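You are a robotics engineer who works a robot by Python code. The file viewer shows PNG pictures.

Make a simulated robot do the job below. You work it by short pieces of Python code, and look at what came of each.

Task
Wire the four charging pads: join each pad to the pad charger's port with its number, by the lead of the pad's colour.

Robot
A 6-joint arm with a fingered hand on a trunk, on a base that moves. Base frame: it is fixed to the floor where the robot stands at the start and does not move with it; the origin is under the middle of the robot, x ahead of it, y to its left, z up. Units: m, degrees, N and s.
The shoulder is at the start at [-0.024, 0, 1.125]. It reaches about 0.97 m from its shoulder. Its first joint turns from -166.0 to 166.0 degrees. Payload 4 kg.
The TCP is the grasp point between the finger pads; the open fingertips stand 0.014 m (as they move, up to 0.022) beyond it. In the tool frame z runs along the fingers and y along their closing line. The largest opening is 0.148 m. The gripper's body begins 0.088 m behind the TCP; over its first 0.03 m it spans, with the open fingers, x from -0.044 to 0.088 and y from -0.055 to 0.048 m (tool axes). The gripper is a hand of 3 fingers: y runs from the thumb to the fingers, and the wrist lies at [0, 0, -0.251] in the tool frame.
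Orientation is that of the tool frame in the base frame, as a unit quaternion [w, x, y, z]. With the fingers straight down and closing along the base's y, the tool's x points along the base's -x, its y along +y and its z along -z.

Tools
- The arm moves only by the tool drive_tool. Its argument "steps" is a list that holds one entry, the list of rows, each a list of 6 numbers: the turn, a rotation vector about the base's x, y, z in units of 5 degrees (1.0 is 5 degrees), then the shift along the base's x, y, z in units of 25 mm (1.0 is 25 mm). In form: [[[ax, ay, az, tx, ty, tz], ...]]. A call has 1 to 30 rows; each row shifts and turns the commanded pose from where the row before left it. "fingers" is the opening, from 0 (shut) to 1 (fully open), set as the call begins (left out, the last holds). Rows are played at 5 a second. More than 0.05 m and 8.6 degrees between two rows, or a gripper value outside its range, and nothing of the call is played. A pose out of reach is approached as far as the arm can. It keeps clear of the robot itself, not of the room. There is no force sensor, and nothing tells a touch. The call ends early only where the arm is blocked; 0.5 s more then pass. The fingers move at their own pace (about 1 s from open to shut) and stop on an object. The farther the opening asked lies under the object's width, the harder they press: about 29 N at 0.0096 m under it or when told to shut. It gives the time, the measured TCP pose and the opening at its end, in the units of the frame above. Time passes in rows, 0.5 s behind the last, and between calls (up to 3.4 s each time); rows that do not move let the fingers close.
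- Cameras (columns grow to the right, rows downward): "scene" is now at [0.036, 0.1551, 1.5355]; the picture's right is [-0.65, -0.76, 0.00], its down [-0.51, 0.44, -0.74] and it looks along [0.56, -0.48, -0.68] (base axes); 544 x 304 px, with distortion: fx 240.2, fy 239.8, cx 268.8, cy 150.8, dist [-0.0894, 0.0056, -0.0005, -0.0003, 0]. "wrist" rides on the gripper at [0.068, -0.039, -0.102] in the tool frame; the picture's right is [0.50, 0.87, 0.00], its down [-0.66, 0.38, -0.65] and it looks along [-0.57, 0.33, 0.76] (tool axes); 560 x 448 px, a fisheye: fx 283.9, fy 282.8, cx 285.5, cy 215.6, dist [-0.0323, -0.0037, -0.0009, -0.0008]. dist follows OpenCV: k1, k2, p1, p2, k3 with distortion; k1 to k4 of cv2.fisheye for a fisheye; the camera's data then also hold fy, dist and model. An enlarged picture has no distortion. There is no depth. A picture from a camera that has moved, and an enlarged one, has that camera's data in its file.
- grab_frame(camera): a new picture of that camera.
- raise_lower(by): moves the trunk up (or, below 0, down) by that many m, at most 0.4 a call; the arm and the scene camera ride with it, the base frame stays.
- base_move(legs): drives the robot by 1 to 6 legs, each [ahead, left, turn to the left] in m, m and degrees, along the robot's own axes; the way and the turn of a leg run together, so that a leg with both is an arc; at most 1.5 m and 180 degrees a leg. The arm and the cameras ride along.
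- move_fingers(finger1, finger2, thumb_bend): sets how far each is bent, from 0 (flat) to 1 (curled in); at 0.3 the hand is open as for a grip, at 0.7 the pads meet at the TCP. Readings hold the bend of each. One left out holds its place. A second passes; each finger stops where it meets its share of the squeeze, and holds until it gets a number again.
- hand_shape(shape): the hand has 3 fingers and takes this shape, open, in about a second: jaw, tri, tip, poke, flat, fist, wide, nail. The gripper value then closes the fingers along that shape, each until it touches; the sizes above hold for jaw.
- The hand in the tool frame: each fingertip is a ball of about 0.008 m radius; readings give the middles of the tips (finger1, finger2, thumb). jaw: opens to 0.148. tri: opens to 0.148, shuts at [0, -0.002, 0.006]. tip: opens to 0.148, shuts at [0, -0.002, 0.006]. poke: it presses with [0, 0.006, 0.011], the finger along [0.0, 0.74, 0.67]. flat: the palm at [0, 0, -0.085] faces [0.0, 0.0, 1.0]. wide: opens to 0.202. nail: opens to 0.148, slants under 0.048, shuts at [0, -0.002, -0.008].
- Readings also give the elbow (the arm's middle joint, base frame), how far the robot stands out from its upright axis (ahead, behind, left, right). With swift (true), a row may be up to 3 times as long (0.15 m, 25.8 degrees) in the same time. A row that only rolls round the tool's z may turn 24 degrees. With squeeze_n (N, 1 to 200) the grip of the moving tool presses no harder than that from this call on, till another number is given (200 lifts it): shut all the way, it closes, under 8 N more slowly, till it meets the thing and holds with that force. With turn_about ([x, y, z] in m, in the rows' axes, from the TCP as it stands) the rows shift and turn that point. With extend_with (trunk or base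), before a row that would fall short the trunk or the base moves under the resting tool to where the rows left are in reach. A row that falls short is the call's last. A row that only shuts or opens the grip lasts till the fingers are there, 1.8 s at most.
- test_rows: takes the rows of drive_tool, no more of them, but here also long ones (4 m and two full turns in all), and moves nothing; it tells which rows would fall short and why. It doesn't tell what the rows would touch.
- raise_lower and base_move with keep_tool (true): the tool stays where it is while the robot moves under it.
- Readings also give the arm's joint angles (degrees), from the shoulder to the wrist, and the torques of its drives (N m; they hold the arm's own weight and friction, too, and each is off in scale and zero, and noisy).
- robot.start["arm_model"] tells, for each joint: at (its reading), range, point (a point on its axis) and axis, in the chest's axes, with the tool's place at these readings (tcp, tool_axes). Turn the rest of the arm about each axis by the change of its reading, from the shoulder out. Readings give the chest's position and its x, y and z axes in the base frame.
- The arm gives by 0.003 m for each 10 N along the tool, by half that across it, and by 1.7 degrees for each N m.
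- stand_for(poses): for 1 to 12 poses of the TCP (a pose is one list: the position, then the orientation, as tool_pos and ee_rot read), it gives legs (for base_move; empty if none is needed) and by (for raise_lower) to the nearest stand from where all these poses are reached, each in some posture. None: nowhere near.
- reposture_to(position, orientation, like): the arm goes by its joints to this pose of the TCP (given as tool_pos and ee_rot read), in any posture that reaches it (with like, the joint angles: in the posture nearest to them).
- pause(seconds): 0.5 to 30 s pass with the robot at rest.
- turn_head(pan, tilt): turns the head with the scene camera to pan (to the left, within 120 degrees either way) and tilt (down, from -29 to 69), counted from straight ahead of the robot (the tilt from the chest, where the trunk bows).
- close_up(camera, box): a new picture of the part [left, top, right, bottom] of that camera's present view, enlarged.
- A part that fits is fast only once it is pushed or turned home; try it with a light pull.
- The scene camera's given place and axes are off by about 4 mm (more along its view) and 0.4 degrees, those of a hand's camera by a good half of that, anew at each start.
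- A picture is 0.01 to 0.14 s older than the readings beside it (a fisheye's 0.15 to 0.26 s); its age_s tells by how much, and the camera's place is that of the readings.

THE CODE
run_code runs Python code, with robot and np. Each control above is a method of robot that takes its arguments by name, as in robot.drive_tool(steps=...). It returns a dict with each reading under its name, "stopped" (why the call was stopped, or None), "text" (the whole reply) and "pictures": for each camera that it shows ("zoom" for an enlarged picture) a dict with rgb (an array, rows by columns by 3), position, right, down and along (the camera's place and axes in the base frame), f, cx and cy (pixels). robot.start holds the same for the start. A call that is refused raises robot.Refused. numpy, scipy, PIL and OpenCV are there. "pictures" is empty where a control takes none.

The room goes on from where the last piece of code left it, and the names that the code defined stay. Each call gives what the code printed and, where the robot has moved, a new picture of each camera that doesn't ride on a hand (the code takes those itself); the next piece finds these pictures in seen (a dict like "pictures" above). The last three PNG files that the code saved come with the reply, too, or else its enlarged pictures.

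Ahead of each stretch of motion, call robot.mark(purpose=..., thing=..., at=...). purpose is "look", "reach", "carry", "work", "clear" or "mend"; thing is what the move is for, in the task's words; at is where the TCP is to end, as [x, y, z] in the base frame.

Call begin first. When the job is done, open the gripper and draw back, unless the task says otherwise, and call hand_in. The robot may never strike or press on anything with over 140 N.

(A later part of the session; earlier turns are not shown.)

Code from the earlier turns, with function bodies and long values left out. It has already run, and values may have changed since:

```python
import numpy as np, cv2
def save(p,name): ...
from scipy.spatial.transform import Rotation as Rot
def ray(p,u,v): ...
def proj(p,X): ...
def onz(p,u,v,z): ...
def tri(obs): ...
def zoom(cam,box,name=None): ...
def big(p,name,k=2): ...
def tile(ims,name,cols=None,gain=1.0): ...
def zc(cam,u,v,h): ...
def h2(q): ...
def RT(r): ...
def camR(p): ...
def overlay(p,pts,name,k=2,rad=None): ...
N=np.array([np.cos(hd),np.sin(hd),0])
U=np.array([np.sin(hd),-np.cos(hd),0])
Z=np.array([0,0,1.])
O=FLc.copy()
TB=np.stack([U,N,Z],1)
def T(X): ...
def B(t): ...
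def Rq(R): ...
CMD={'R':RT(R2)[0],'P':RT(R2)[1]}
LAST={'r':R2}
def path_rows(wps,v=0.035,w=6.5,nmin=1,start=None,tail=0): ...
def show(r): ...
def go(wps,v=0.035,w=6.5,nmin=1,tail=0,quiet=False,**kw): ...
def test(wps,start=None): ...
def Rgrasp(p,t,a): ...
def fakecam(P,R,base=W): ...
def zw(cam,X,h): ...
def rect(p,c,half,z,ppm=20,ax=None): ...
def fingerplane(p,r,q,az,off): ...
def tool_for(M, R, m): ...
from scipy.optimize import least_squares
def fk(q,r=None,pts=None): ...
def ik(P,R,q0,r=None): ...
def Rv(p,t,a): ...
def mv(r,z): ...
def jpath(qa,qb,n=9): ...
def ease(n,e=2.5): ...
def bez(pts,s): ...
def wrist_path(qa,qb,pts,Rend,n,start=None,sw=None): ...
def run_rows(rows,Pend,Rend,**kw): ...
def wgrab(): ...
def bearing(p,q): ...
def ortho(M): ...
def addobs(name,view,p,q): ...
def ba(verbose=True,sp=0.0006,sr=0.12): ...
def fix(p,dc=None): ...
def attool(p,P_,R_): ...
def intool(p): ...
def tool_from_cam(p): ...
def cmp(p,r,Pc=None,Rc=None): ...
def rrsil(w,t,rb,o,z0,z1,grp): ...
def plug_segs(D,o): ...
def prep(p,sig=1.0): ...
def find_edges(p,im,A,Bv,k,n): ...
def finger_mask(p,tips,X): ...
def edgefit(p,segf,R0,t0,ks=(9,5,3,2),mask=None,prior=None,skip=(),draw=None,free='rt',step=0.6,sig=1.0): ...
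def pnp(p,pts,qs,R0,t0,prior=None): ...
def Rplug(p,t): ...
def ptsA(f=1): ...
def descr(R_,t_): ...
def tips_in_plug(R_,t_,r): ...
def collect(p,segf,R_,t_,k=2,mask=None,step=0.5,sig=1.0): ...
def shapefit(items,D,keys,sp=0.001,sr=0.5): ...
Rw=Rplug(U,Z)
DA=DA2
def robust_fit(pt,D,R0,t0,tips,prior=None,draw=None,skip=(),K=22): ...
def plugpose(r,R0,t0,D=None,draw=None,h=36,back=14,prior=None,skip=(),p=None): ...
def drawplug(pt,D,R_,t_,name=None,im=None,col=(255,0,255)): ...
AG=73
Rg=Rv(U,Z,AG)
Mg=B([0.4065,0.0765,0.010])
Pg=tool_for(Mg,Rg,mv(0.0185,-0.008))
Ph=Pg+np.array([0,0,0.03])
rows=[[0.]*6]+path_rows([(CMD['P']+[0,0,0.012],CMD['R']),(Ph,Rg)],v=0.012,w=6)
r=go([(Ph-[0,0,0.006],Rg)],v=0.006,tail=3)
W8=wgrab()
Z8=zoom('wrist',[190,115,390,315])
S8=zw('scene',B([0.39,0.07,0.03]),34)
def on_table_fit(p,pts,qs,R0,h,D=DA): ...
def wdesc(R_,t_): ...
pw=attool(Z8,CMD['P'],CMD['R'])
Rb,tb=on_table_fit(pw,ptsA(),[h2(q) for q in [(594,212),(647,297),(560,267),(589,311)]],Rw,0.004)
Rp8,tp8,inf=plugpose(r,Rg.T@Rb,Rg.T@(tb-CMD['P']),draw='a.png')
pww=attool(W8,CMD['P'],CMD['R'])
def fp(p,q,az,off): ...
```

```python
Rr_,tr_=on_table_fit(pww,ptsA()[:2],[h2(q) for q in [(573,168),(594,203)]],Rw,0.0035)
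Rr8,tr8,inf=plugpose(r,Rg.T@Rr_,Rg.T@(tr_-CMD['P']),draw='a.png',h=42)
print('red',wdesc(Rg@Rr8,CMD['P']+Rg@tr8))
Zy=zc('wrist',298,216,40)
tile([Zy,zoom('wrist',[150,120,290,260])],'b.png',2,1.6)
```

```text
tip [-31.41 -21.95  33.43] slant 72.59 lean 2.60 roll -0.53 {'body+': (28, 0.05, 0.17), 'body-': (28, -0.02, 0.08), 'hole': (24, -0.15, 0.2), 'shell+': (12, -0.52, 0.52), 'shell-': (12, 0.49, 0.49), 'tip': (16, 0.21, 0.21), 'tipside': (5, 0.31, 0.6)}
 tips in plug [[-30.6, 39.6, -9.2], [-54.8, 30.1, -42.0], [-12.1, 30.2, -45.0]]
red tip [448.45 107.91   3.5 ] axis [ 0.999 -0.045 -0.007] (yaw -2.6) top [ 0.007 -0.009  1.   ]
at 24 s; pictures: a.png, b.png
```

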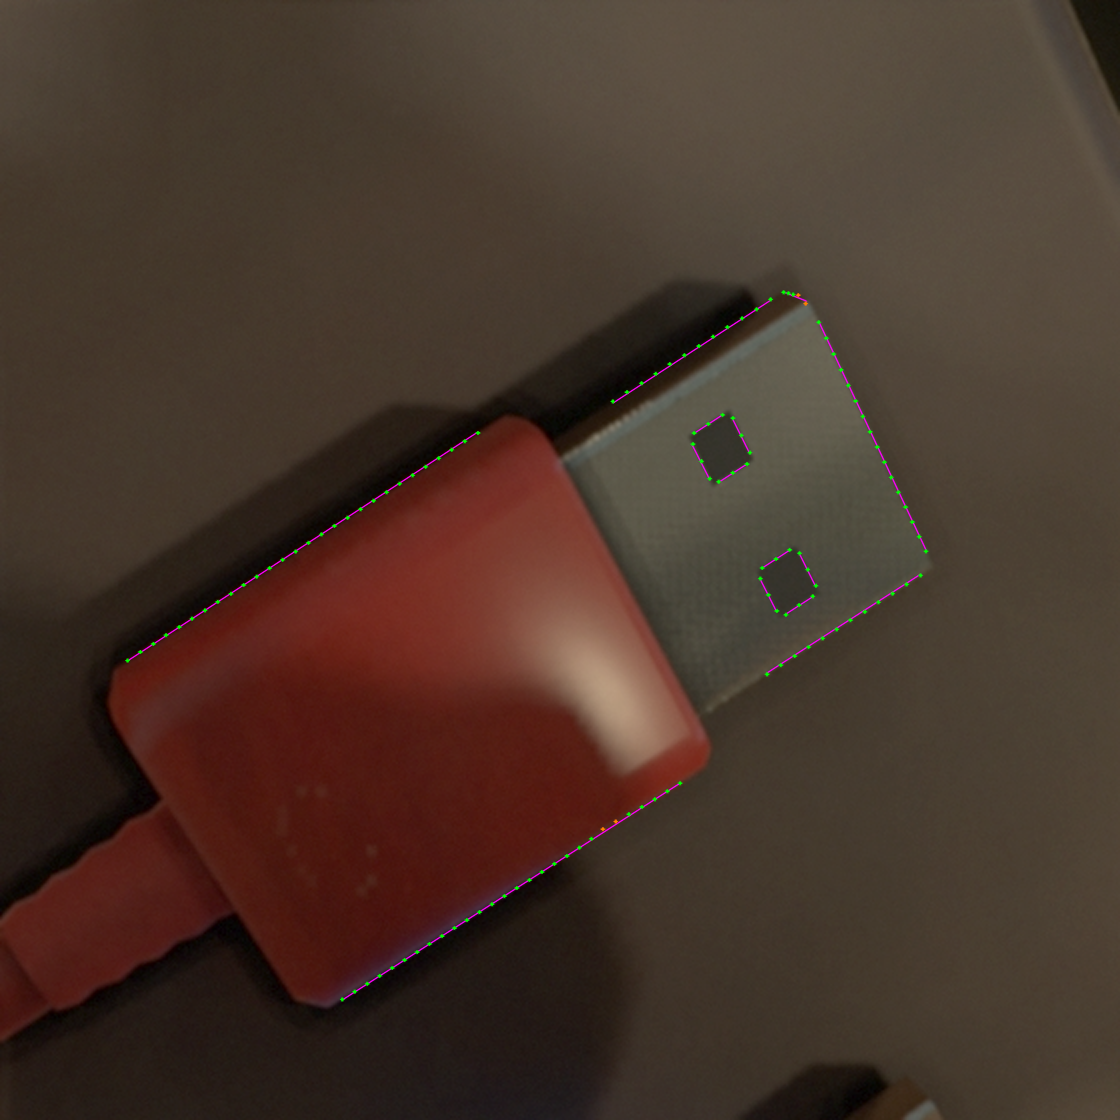

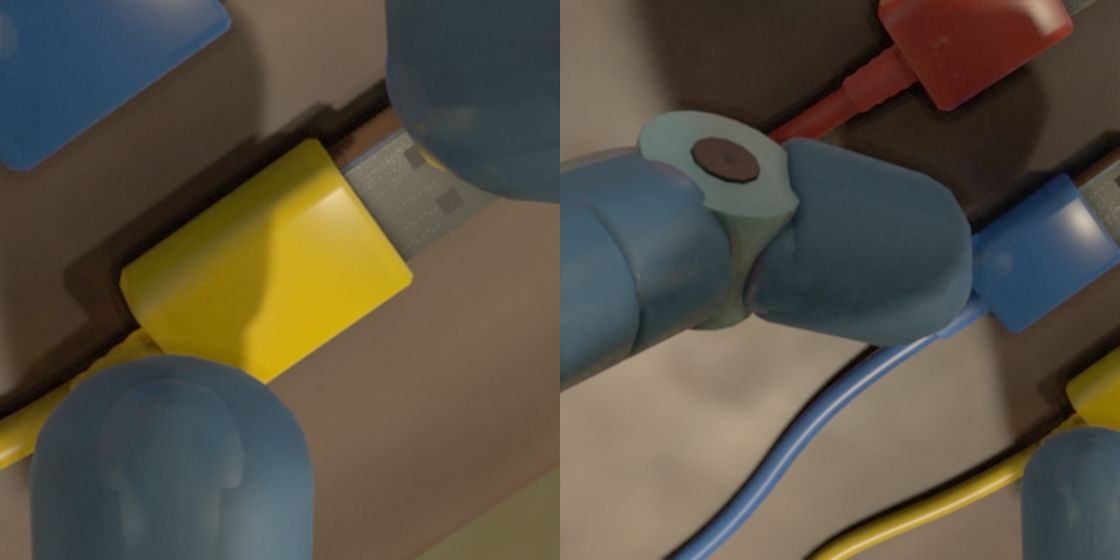

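```python
mo=mv(0.0245,-0.0082)
def PM(u,n,h,R=None,m=None): return tool_for(B(np.array([u,n,h])/1000),Rg if R is None else R,mo if m is None else m)
robot.mark(purpose='reach',thing='wide plug of the red lead',at=list(map(float,PM(418,129,9.5))))
wps=[(PM(423,113.3,30),Rg),(PM(423,113.3,14.5),Rg),(PM(423,114,14.3),Rg),(PM(423,128,12.5),Rg),(PM(422,134,11.5),Rg)]
r=go(wps,v=0.007,tail=1);R9=r
tguess=CMD['P']*0+B([0.4485,0.127,0.0033])
Z9=zoom('wrist',[190,115,390,315]);big(Z9,'b.png')
```

```text
t 27.1 tcp(T) [436.4418 131.9399  10.7   ] err mm(T) [ 0.3296 -2.0601  3.4601] rot err [-0.3468 -0.0672  0.3343] stopped None
 bend [0.66, 0.67, 0.54] tips [[0.0209, 0.011, -0.0073], [-0.0202, 0.0129, -0.0092], [-0.0002, -0.0245, -0.0089]] 
 q [13.9, 43.6, 0.0, 99.5, 148.5, -29.2, -16.6] tau [0.99, -18.65, 0.33, -3.95, 0.15, 0.42, -0.04]
at 27 s; pictures: scene, b.png
```

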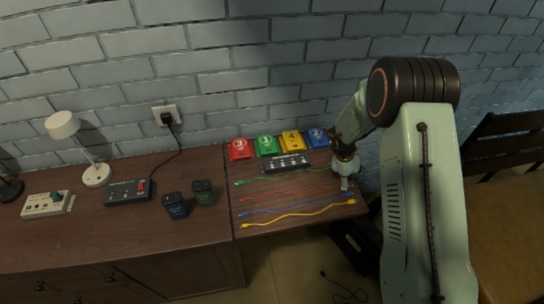

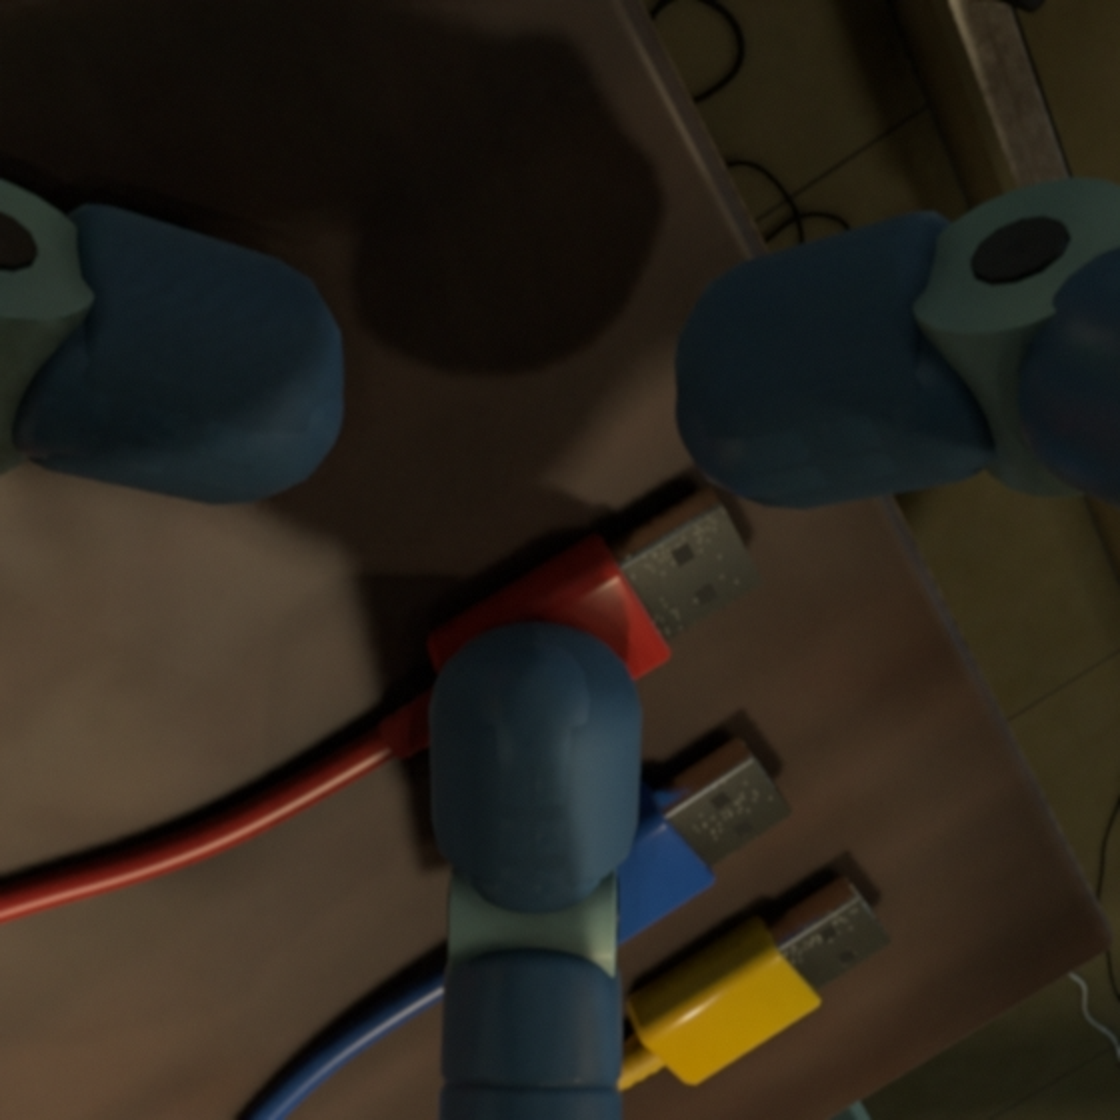

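```python
pw=attool(Z9,CMD['P']+[0,0,0.0025],CMD['R'])
Rr_,tr_=on_table_fit(pw,ptsA(),[h2(q) for q in [(722,502),(767,580),(683,554),(706,595)]],Rw,0.0033)
print(wdesc(Rr_,tr_))
Rr9,tr9,inf=plugpose(r,Rg.T@Rr_,Rg.T@(tr_-CMD['P']-[0,0,0.0025]),draw='a.png',h=30);cmp(inf['p'],r)
print('red',wdesc(Rg@Rr9,CMD['P']+Rg@tr9))
Rb_,tb_=on_table_fit(pw,ptsA(),[h2(q) for q in [(750,752),(790,810),(720,798),(742,828)]],Rw,0.0033);print('blue',wdesc(Rb_,tb_))
Ry_,ty_=on_table_fit(pw,ptsA(),[h2(q) for q in [(857,891),(889,940),(831,934),(848,958)]],Rw,0.0033);print('yellow',wdesc(Ry_,ty_))
```

```text
tip [449.53 108.98   3.3 ] axis [ 1.    -0.026  0.   ] (yaw -1.5) top [0. 0. 1.]
tip [ 25.97 -10.43  10.97] slant 72.53 lean 3.03 roll 0.38 {'body+': (28, 0.21, 0.22), 'body-': (6, -0.3, 0.3), 'hole': (24, 0.03, 0.24), 'shell+': (11, -0.48, 0.48), 'shell-': (12, 0.21, 0.45), 'tip': (16, 0.02, 0.08), 'tipside': (6, 0.27, 0.27)}
 tips in plug [[27.1, 21.6, 5.7], [3.2, 12.8, -26.7], [45.5, 12.4, -30.2]]
  cam [0.13 0.66 4.72] [-0.22 -0.08  0.33]
  read [ 0.33 -2.06  3.46] [-0.35 -0.07  0.33]
  fk [-0.89 -1.78  3.31] [-0.22 -0.06  0.28]
red tip [449.29 108.03  -0.2 ] axis [ 0.999 -0.053 -0.008] (yaw -3.0) top [0.009 0.007 1.   ]
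blue tip [437.8   77.37   3.3 ] axis [1.    0.019 0.   ] (yaw 1.1) top [0. 0. 1.]
yellow tip [438.64  46.54   3.3 ] axis [1.    0.021 0.   ] (yaw 1.2) top [0. 0. 1.]
at 27 s; pictures: a.png
```

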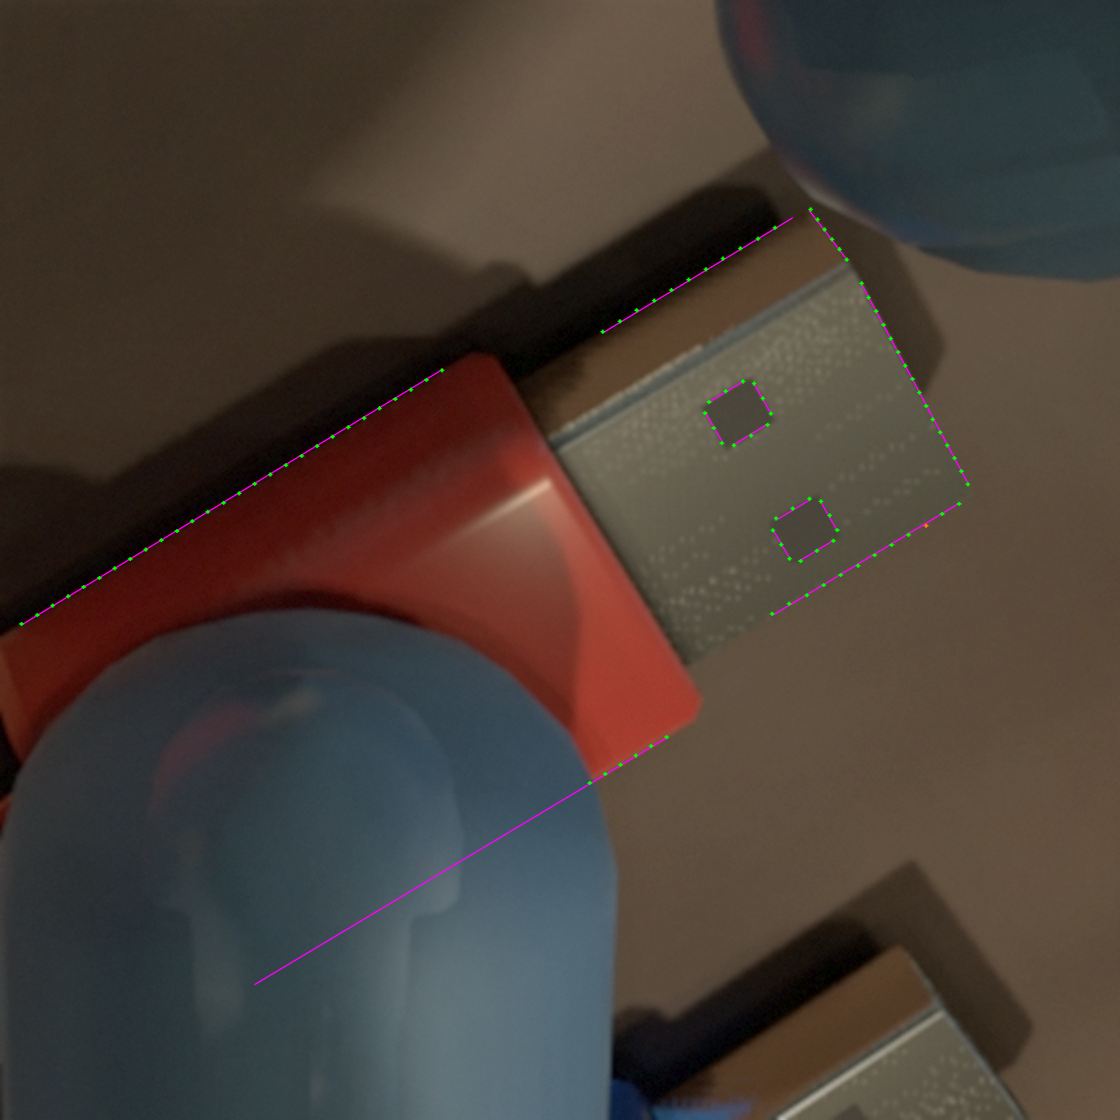

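```python
def seg(wps,start=None,**kw):
    """several eased stretches, one after the other, as one list of rows; each item (P,R,v,dwell)"""
    st=start or (CMD['P'],CMD['R']);rows=[]
    for w_ in wps:
        pts,v,dw=w_
        rows+=path_rows(pts,v=v,start=st,tail=dw,**kw);st=(np.array(pts[-1][0]),pts[-1][1])
    return rows,st
robot.mark(purpose='mend',thing='wide plug of the red lead',at=list(map(float,PM(421,134,9))))
rows,st=seg([([(PM(422,134,19),Rg),(PM(424,116,19),Rg),(PM(424,116,12.8),Rg)],0.008,2),([(PM(424,124,12.8),Rg)],0.003,1)])
r=run_rows(rows,*st)
Rr9,tr9,inf=plugpose(r,Rg.T@Rr_,Rg.T@(tr_+0.005*N-CMD['P']),h=36);cmp(inf['p'],r)
print('red',wdesc(Rg@Rr9,CMD['P']+Rg@tr9))
Z9=zoom('wrist',[190,115,390,315]);big(Z9,'b.png')
```

```text
t 30.2 tcp(T) [439.1956 121.9066  12.8   ] err mm(T) [ 1.0834 -2.0934  4.2601] rot err [-0.3231 -0.07    0.1751] stopped None
 bend [0.66, 0.66, 0.54] tips [[0.0209, 0.011, -0.0073], [-0.0211, 0.0137, -0.0082], [-0.0002, -0.0245, -0.0089]] 
 q [14.5, 42.7, 0.0, 101.7, 147.4, -28.0, -15.8] tau [1.27, -17.19, 0.15, -3.8, 0.13, 0.47, 0.0]
tip [15.34 -8.28 11.22] slant 72.58 lean 2.90 roll 0.13 {'body+': (28, 0.09, 0.19), 'body-': (6, -0.37, 0.37), 'hole': (24, -0.0, 0.29), 'shell+': (12, -0.57, 0.57), 'shell-': (12, 0.57, 0.65), 'tip': (16, 0.01, 0.08), 'tipside': (6, 0.11, 0.2)}
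 tips in plug [[16.7, 22.3, 8.2], [-8.3, 12.6, -24.2], [35.1, 13.1, -27.6]]
  cam [ 1.13 -0.26  2.67] [-0.26 -0.06  0.27]
  read [ 1.08 -2.09  4.26] [-0.32 -0.07  0.18]
  fk [-0.12 -2.97  2.55] [-0.29 -0.04  0.19]
red tip [449.31 108.66   0.23] axis [ 0.999 -0.051 -0.007] (yaw -2.9) top [0.007 0.002 1.   ]
at 30 s; pictures: scene, b.png
```

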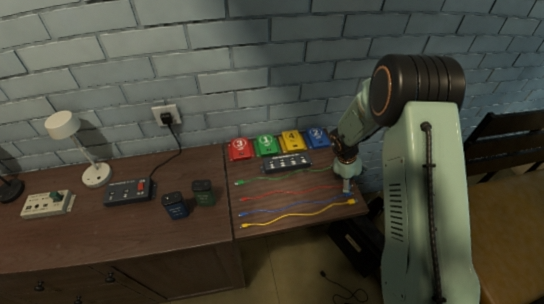

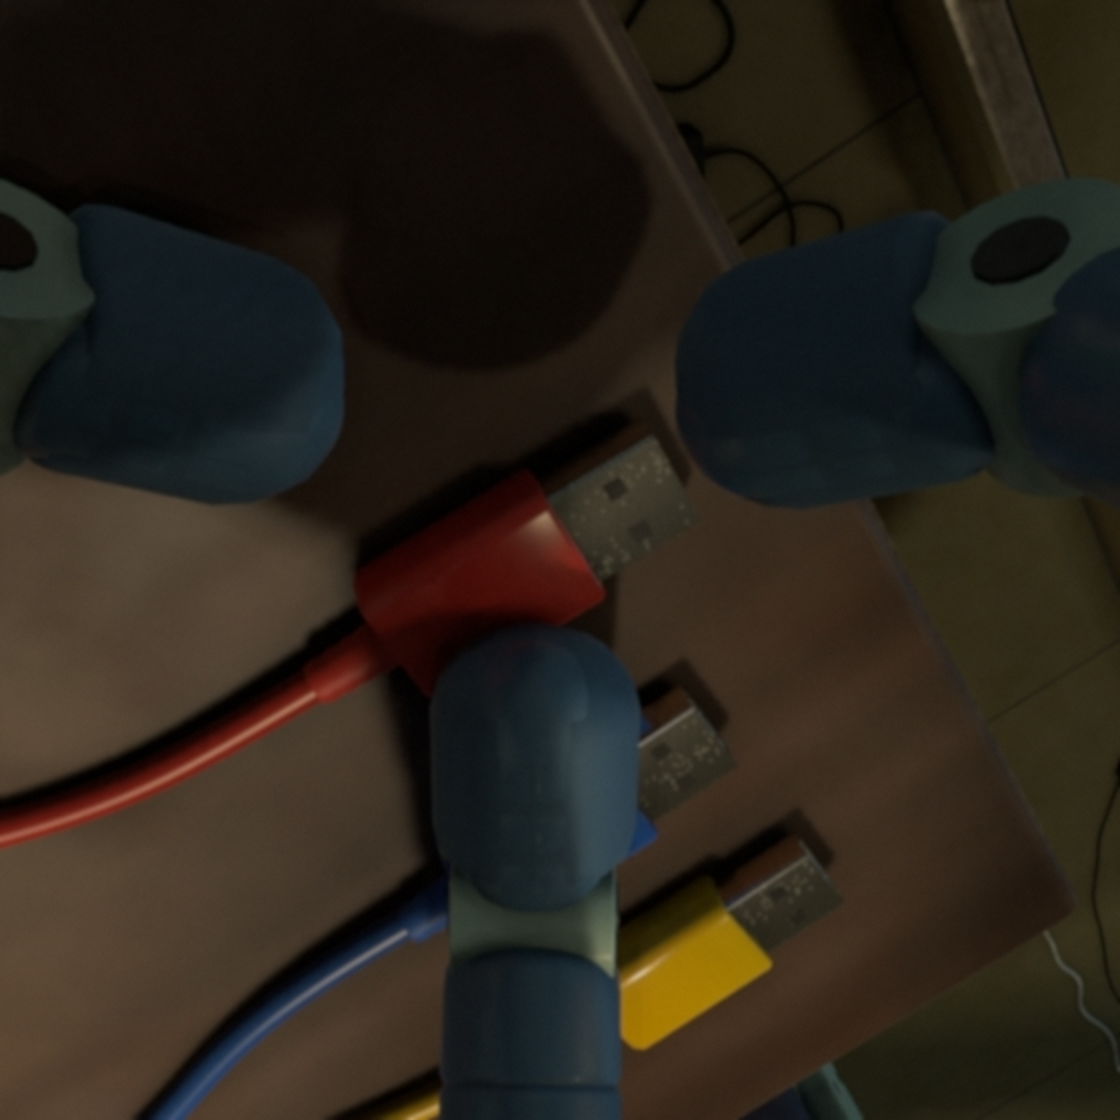

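```python
def track(r,Rw_,tw_,D=None,**kw):
    """plug pose from a world guess; returns tool-frame and command-frame poses"""
    R_,t_,inf=plugpose(r,CMD['R'].T@Rw_,CMD['R'].T@(tw_-CMD['P']),D=D,**kw)
    print(' cmd frame',wdesc(CMD['R']@R_,CMD['P']+CMD['R']@t_))
    return R_,t_,inf
Rr_=Rg@Rr9;tr_=B([0.4493,0.1086,0.003])
rows,st=seg([([(PM(424,123,19),Rg),(PM(425,112.3,19),Rg)],0.008,1),([(PM(425,112.3,12.5),Rg)],0.005,1)])
r=run_rows(rows,*st)
Rr9,tr9,inf=track(r,Rr_,tr_-0.001*Z);cmp(inf['p'],r)
Z9=zoom('wrist',[190,115,390,315]);big(Z9,'b.png')
```

```text
t 31.9 tcp(T) [439.0165 112.2315   9.    ] err mm(T) [-0.0957 -0.0685  0.7601] rot err [-0.1299 -0.2612  0.0411] stopped None
 bend [0.66, 0.66, 0.54] tips [[0.0209, 0.011, -0.0073], [-0.0214, 0.0115, -0.0085], [-0.0002, -0.0245, -0.0089]] 
 q [14.8, 42.0, 0.0, 104.1, 145.2, -26.4, -13.6] tau [1.84, -19.7, 0.51, -4.32, -0.08, -0.25, -0.1]
tip [ 6.37 -7.78  9.2 ] slant 72.59 lean 3.23 roll 0.23 {'body+': (28, 0.04, 0.06), 'body-': (28, -0.05, 0.05), 'hole': (24, -0.1, 0.12), 'shell+': (12, -0.77, 0.77), 'shell-': (12, 0.8, 0.98), 'tip': (16, 0.02, 0.19), 'tipside': (6, -0.16, 0.16)}
 tips in plug [[7.8, 20.5, 9.7], [-15.7, 10.7, -24.1], [26.0, 11.3, -26.2]]
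 cmd frame tip [449.24 105.93   1.72] axis [ 0.998 -0.056 -0.007] (yaw -3.2) top [0.007 0.004 1.   ]
  cam [0.9  0.16 2.27] [-0.11 -0.25  0.19]
  read [-0.1  -0.07  0.76] [-0.13 -0.26  0.04]
  fk [-0.77 -1.78  1.01] [-0.16 -0.2   0.14]
at 32 s; pictures: scene, b.png
```

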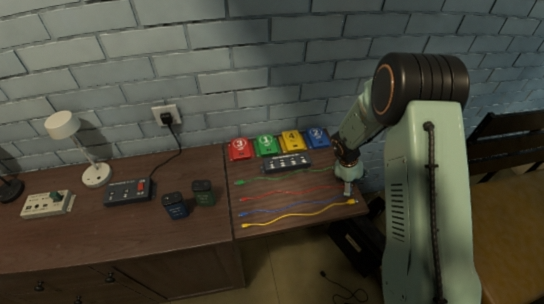

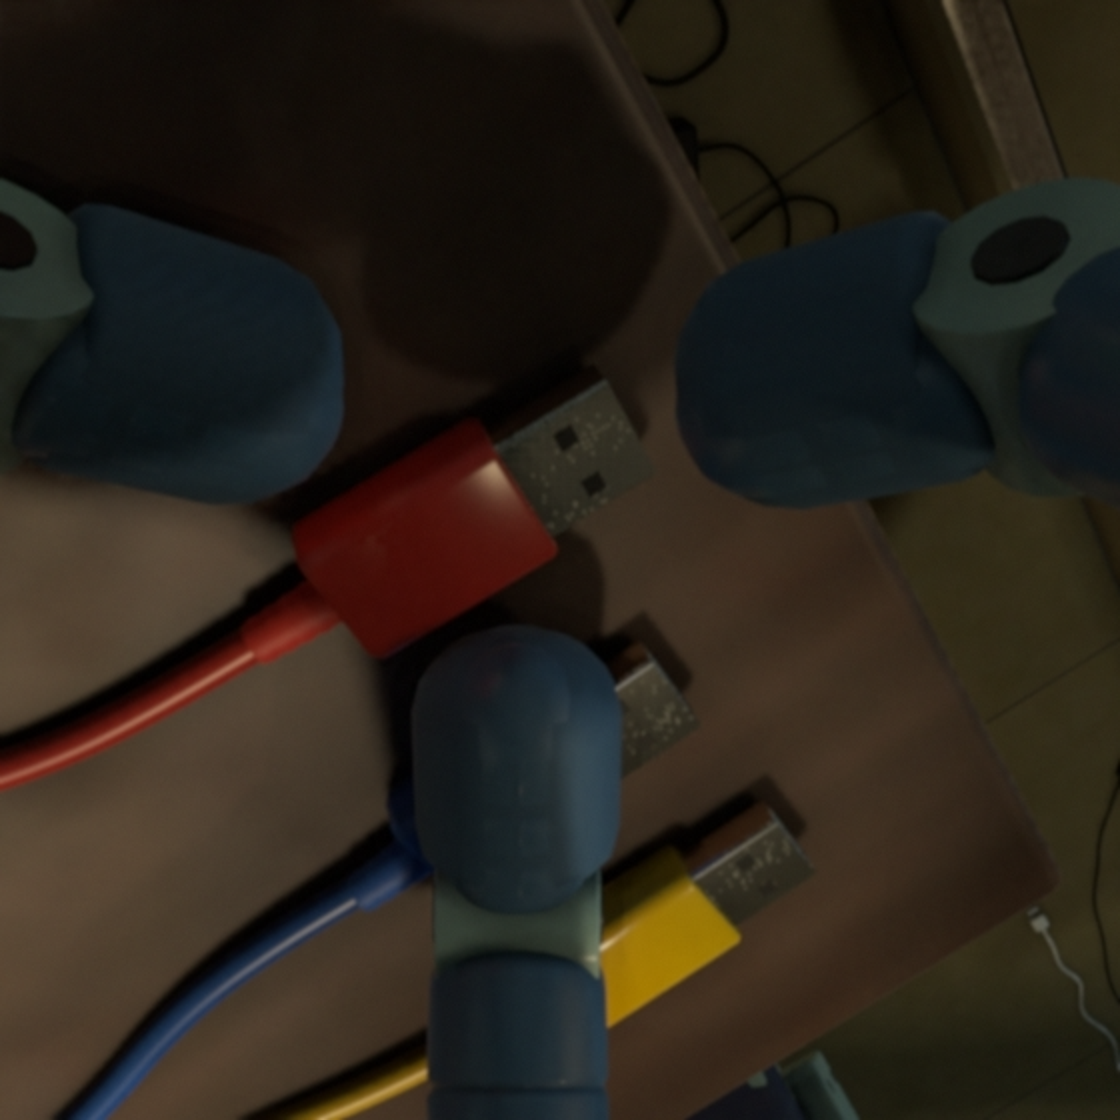

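```python
rows,st=seg([([(PM(425,124,12.3),Rg)],0.003,1)])
r=run_rows(rows,*st)
Z9=zoom('wrist',[190,115,390,315]);big(Z9,'b.png')
```

```text
t 33.4 tcp(T) [439.0518 123.7449   9.8   ] err mm(T) [-0.0604 -0.2551  1.7601] rot err [-0.1299 -0.2612  0.0411] stopped None
 bend [0.66, 0.66, 0.54] tips [[0.0209, 0.011, -0.0073], [-0.0209, 0.0124, -0.0075], [-0.0002, -0.0245, -0.0089]] 
 q [14.5, 43.0, 0.0, 101.5, 146.8, -27.7, -15.2] tau [1.49, -21.43, 0.57, -3.72, -0.28, -0.25, -0.1]
at 33 s; pictures: scene, b.png
```

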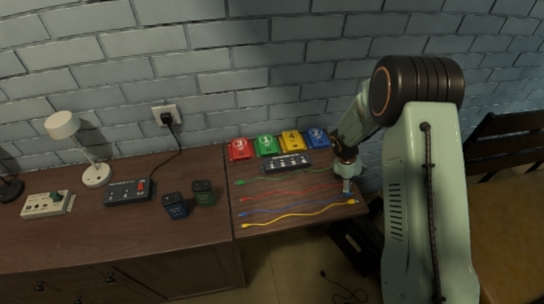

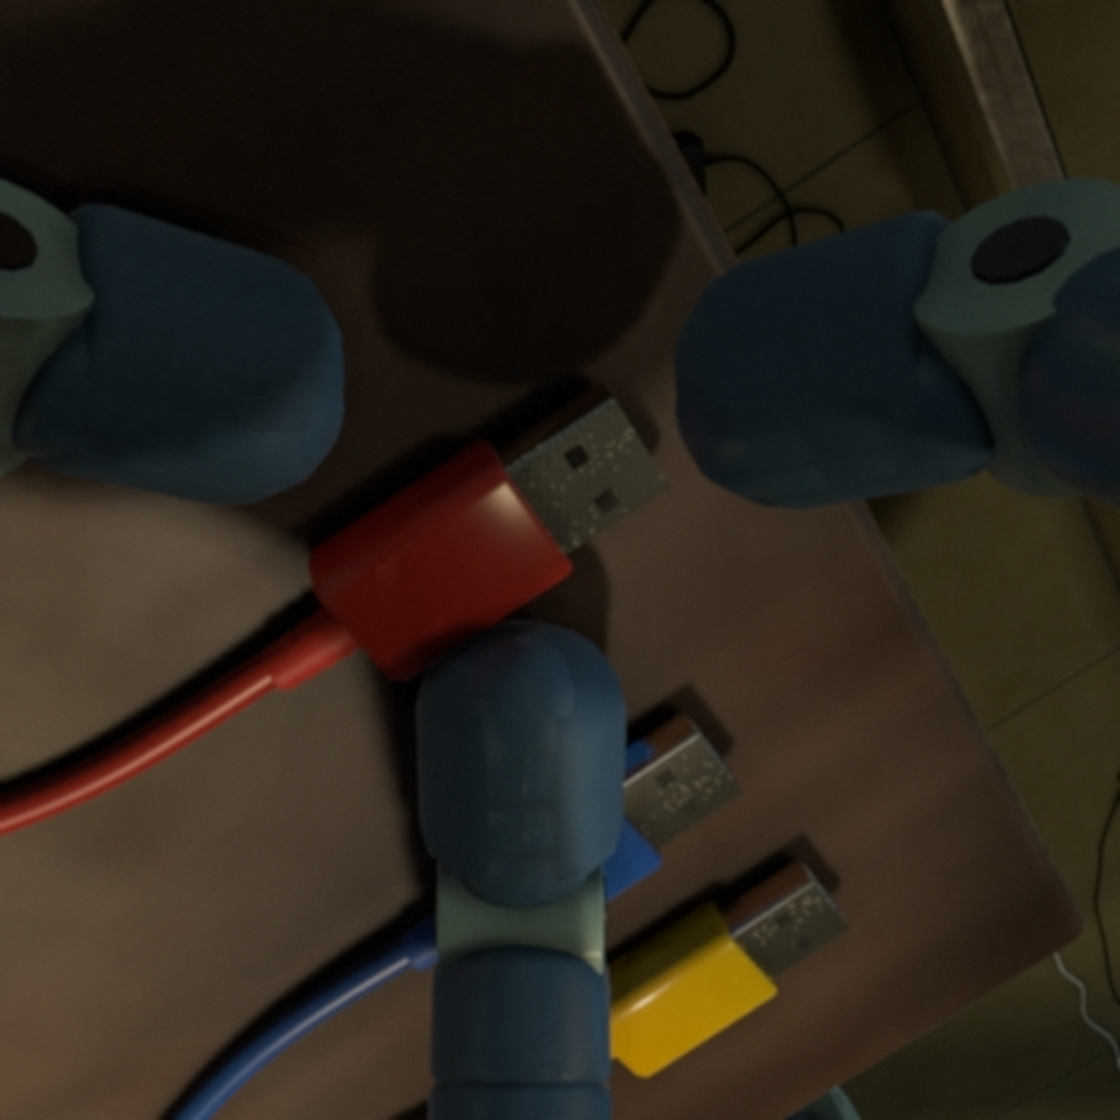

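```python
Rr9,tr9,inf=track(r,Rr_,B([0.4493,0.1145,0.002]));cmp(inf['p'],r)
rows,st=seg([([(PM(425,137,11.3),Rg)],0.004,1)])
r=run_rows(rows,*st)
Rr9,tr9,inf=track(r,Rg@Rr9,B([0.4493,0.1275,0.002]));cmp(inf['p'],r)
Z9=zoom('wrist',[190,115,390,315]);big(Z9,'b.png')
```

```text
tip [ 7.92 -8.02  8.33] slant 72.79 lean 0.64 roll 0.54 {'body+': (25, 0.03, 0.03), 'body-': (21, -0.18, 0.24), 'hole': (24, -0.1, 0.17), 'shell+': (12, -1.2, 1.2), 'shell-': (12, 0.75, 0.75), 'tip': (16, 0.01, 0.2), 'tipside': (6, -0.21, 0.21)}
 tips in plug [[8.8, 19.6, 10.2], [-13.6, 9.1, -23.6], [28.7, 10.7, -25.0]]
 cmd frame tip [449.22 116.08   2.42] axis [ 1.    -0.011 -0.004] (yaw -0.6) top [0.004 0.009 1.   ]
  cam [ 1.4  -0.82  1.01] [-0.12 -0.07  0.14]
  read [-0.06 -0.26  1.76] [-0.13 -0.26  0.04]
  fk [-0.15 -0.7   0.96] [-0.06 -0.21  0.23]
t 34.7 tcp(T) [439.5891 136.3529   6.9   ] err mm(T) [ 0.4769 -0.6471 -0.1399] rot err [-0.1299 -0.2612  0.0411] stopped None
 bend [0.66, 0.66, 0.54] tips [[0.0209, 0.011, -0.0073], [-0.0212, 0.0121, -0.0077], [-0.0002, -0.0245, -0.0089]] 
 q [14.2, 44.2, 0.0, 98.7, 148.4, -29.2, -16.7] tau [1.83, -21.09, 0.56, -4.36, -0.19, -0.24, -0.05]
tip [ 4.91 -7.85  6.5 ] slant 73.42 lean -4.69 roll 0.42 {'body+': (22, 0.19, 0.22), 'body-': (24, -0.24, 0.25), 'hole': (24, 0.12, 0.2), 'shell+': (12, -0.97, 0.97), 'shell-': (12, 0.62, 0.62), 'tip': (16, -0.25, 0.38), 'tipside': (6, 0.37, 0.84)}
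 tips in plug [[4.8, 17.8, 11.6], [-14.3, 7.8, -24.6], [27.8, 9.2, -21.6]]
 cmd frame tip [448.52 132.09   3.12] axis [0.997 0.082 0.007] (yaw 4.7) top [-0.008  0.007  1.   ]
  cam [ 1.85 -1.4   1.7 ] [-0.12 -0.13  0.19]
  read [ 0.48 -0.65 -0.14] [-0.13 -0.26  0.04]
  fk [ 0.17 -1.55  0.92] [-0.1  -0.2   0.18]
at 35 s; pictures: scene, b.png
```

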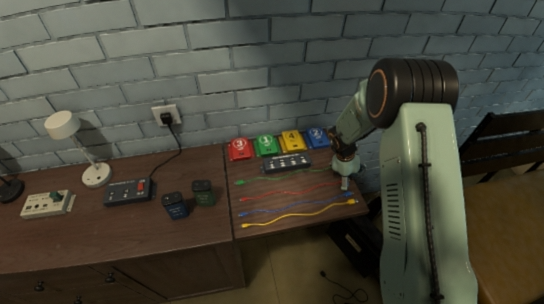

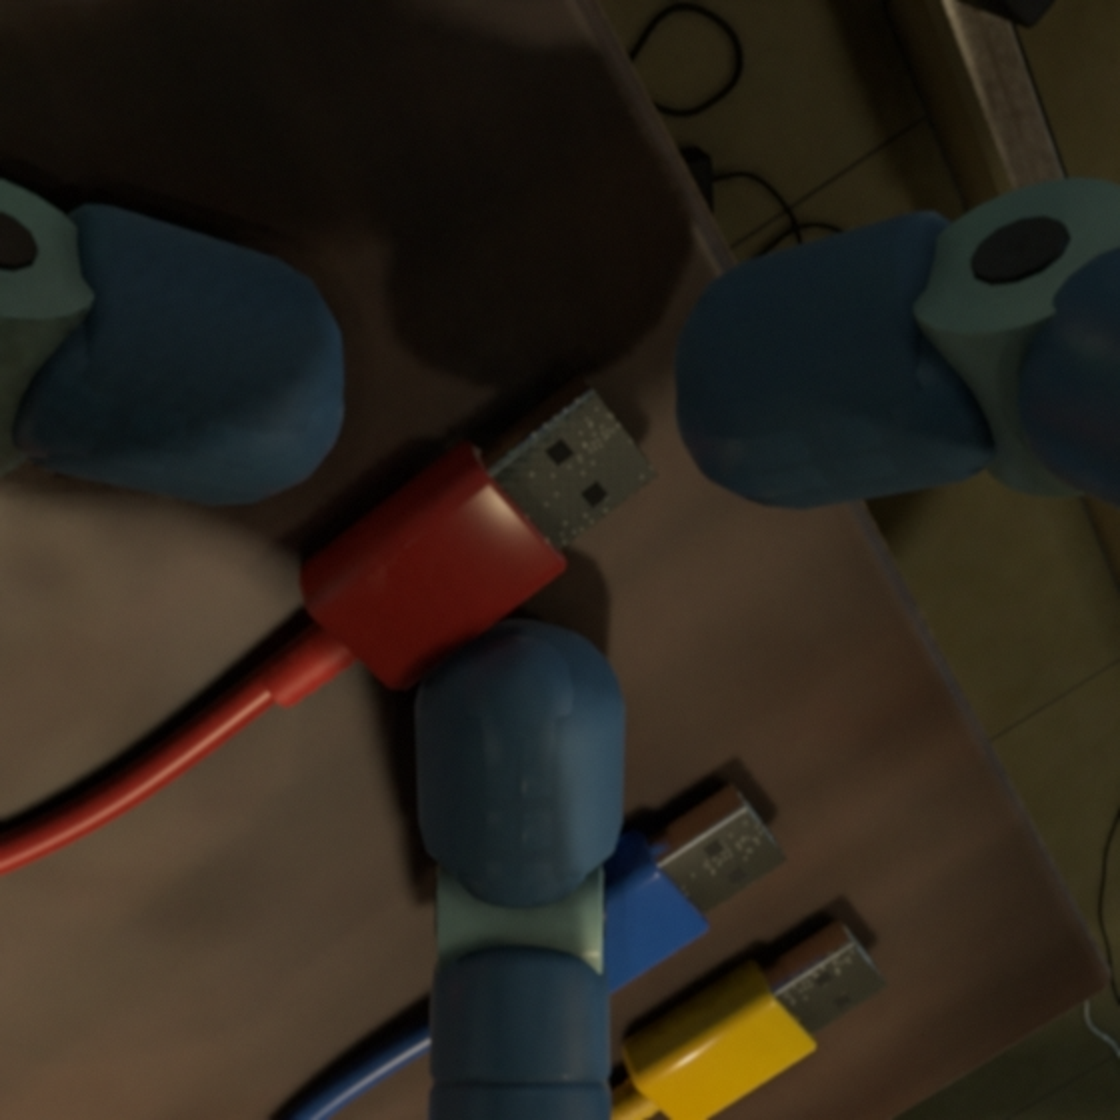

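```python
Rg=Rot.from_rotvec(Z*np.radians(3.5)).as_matrix()@Rg
robot.mark(purpose='reach',thing='wide plug of the red lead',at=list(map(float,PM(417,131,5.3))))
rows,st=seg([([(PM(417.3,131.5,9.5),Rg),(PM(417.3,131.5,5.3),Rg)],0.005,1)])
r=run_rows(rows,*st)
Rr9,tr9,inf=track(r,CMD['R']@np.linalg.inv(Rot.from_rotvec(Rg.T@Z*np.radians(3.5)).as_matrix())@Rr9,B([0.4485,0.132,0.001]));cmp(inf['p'],r)
Z9=zoom('wrist',[190,115,390,315]);big(Z9,'b.png')
```

```text
t 36.0 tcp(T) [432.0184 133.4109   4.    ] err mm(T) [0.6326 1.0494 2.9601] rot err [ 0.0321 -0.1555 -0.051 ] stopped None
 bend [0.66, 0.66, 0.54] tips [[0.0209, 0.011, -0.0073], [-0.0199, 0.0134, -0.0083], [0.0002, -0.0241, -0.0093]] 
 q [13.6, 43.9, 0.0, 100.7, 146.2, -26.9, -16.8] tau [1.95, -17.41, 0.48, -2.92, 0.08, -0.11, -0.1]
tip [  2.11 -16.2    5.98] slant 72.64 lean -1.70 roll -0.50 {'body+': (25, 0.23, 0.27), 'body-': (28, -0.01, 0.06), 'hole': (23, -0.02, 0.23), 'shell+': (12, -0.41, 0.41), 'shell-': (5, 1.3, 1.3), 'tip': (1, 0.03, 0.03), 'tipside': (6, 0.09, 0.16)}
 tips in plug [[3.1, 14.9, 3.2], [-18.5, 5.8, -30.3], [24.1, 6.0, -30.7]]
 cmd frame tip [448.72 131.31   0.06] axis [ 0.996  0.091 -0.006] (yaw 5.2) top [ 0.007 -0.008  1.   ]
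  cam [1.52 1.5  3.94] [ 0.1  -0.13 -0.11]
  read [0.63 1.05 2.96] [ 0.03 -0.16 -0.05]
  fk [ 0.03 -0.36  2.71] [ 0.06 -0.14 -0.1 ]
at 36 s; pictures: scene, b.png
```

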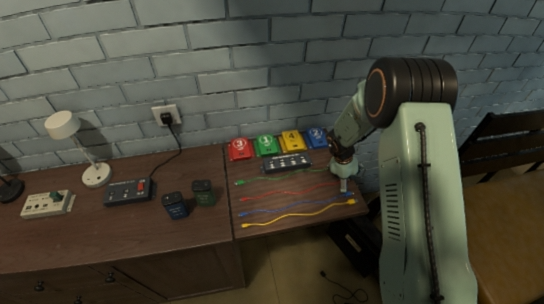

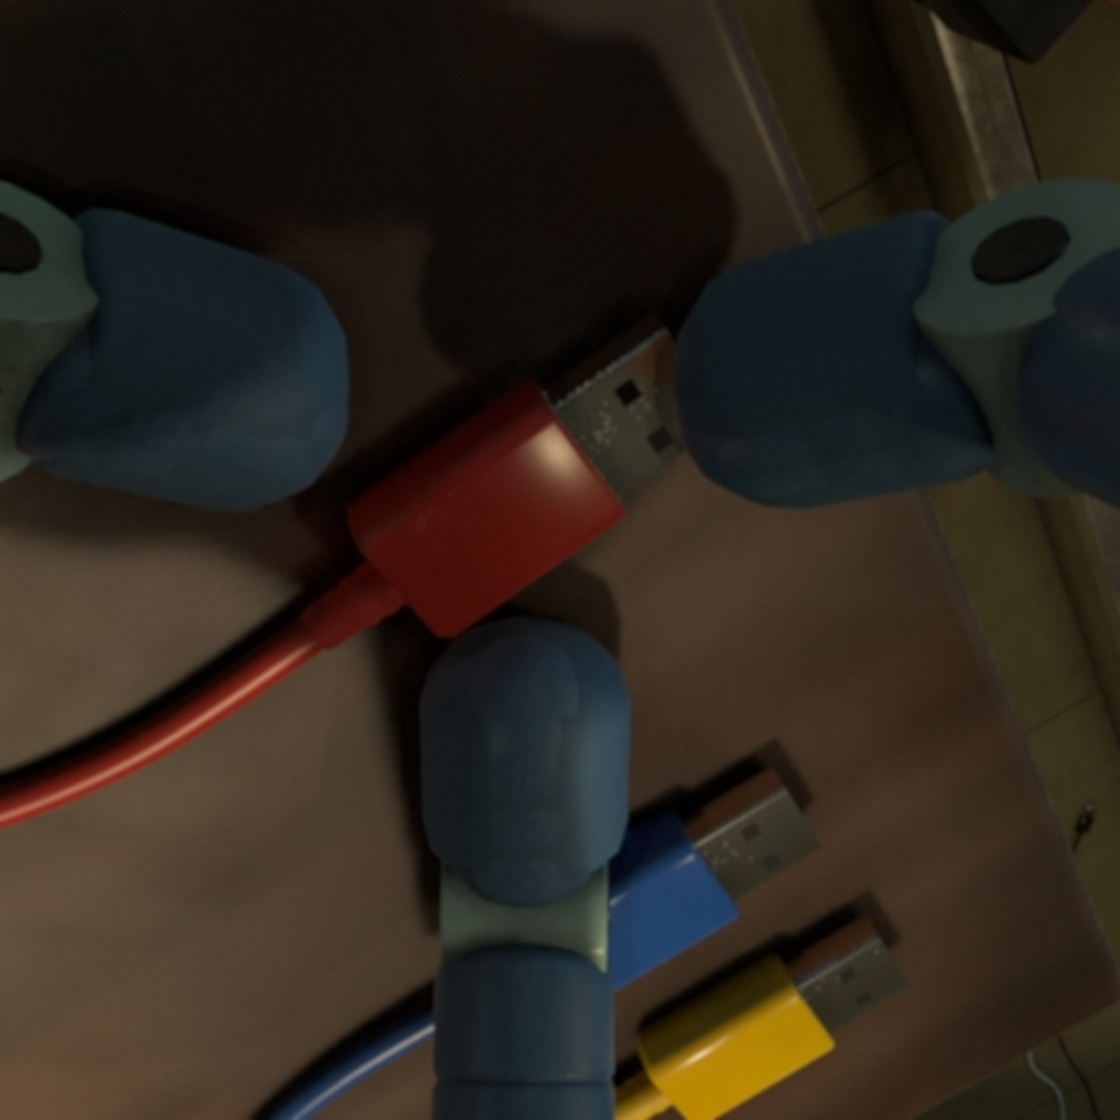

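```python
r=robot.drive_tool(steps=[[[0.]*6]*3],fingers=0.0,squeeze_n=6);LAST['r']=r;show(r);print(r['width'])
Z10=zoom('wrist',[215,140,365,290]);big(Z10,'b.png')
try:
    Rr10,tr10,inf=plugpose(r,Rr9,tr9,draw='a.png')
except Exception as e: print(e)
```

```text
t 37.1 tcp(T) [431.6146 133.7057   3.8   ] err mm(T) [0.2287 1.3442 2.7601] rot err [ 0.0321 -0.1555 -0.051 ] stopped None
 bend [0.72, 0.71, 0.59] tips [[0.0124, 0.0069, -0.0079], [-0.014, 0.0089, -0.0085], [-0.0004, -0.0169, -0.0085]] 
 q [13.5, 43.9, 0.0, 100.7, 146.2, -26.9, -16.8] tau [2.43, -18.33, 0.61, -3.12, -0.11, -0.39, -0.07]
0.0153
tip [ -0.93 -15.43   5.2 ] slant 76.27 lean -5.44 roll 22.90 {'body+': (10, 0.03, 0.13), 'body-': (24, 0.01, 0.15), 'hole': (6, 0.02, 0.63), 'shell+': (12, -0.05, 0.21), 'tip': (2, -0.69, 1.29)}
 tips in plug [[-5.1, 11.3, -4.4], [-15.1, 2.1, -27.1], [11.8, 13.2, -25.4]]
at 37 s; pictures: scene, b.png, a.png
```

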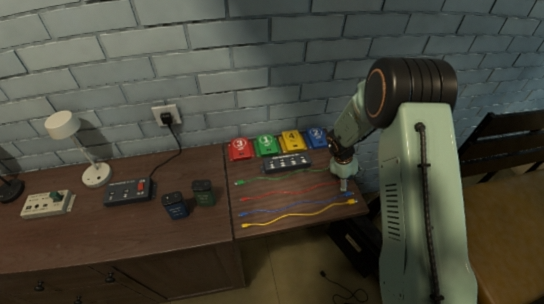

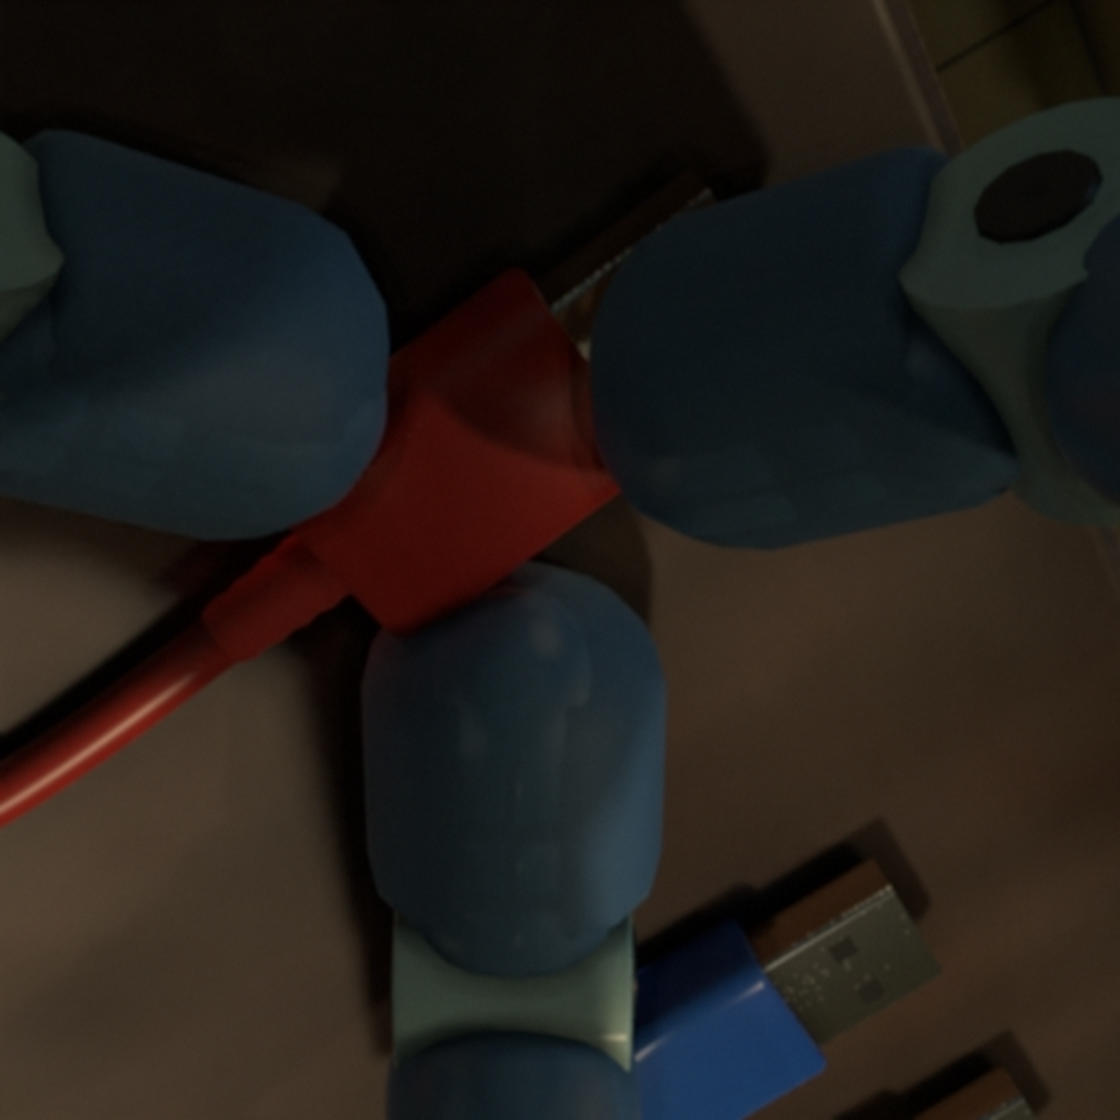

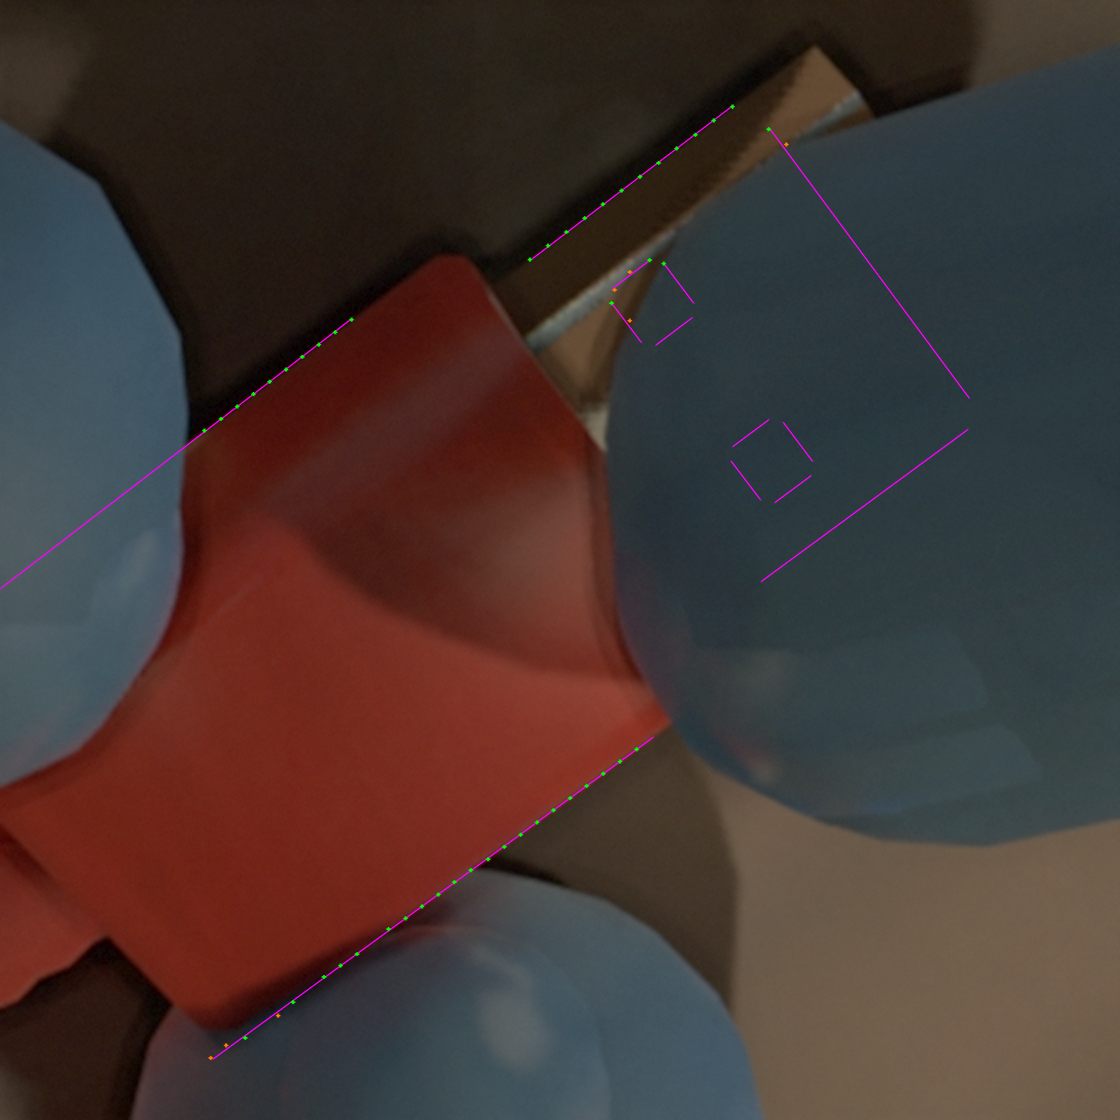

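```python
robot.mark(purpose='carry',thing='wide plug of the red lead',at=list(map(float,B([0.26,0.245,0.05]))))
r=go([(CMD['P']+[0,0,0.03],Rg)],v=0.008,tail=1);print(r['width'])
Z11=zoom('wrist',[215,140,365,290]);big(Z11,'b.png')
W11=wgrab();big(W11,'a.png')
S11=zw('scene',B([0.37,0.13,0.03]),34);big(S11,'c.png')
```

```text
t 38.7 tcp(T) [431.6414 132.2499  31.4   ] err mm(T) [ 0.2555 -0.1116  0.3601] rot err [-0.0062 -0.2622 -0.0577] stopped None
 bend [0.74, 0.71, 0.58] tips [[0.0087, 0.0057, -0.0109], [-0.014, 0.0089, -0.0085], [-0.0004, -0.0169, -0.0085]] 
 q [13.7, 40.4, 0.0, 101.7, 148.6, -29.1, -19.7] tau [2.55, -20.85, -0.06, -4.53, -0.2, -0.27, -0.15]
0.0148
at 39 s; pictures: scene, b.png, a.png, c.png
```

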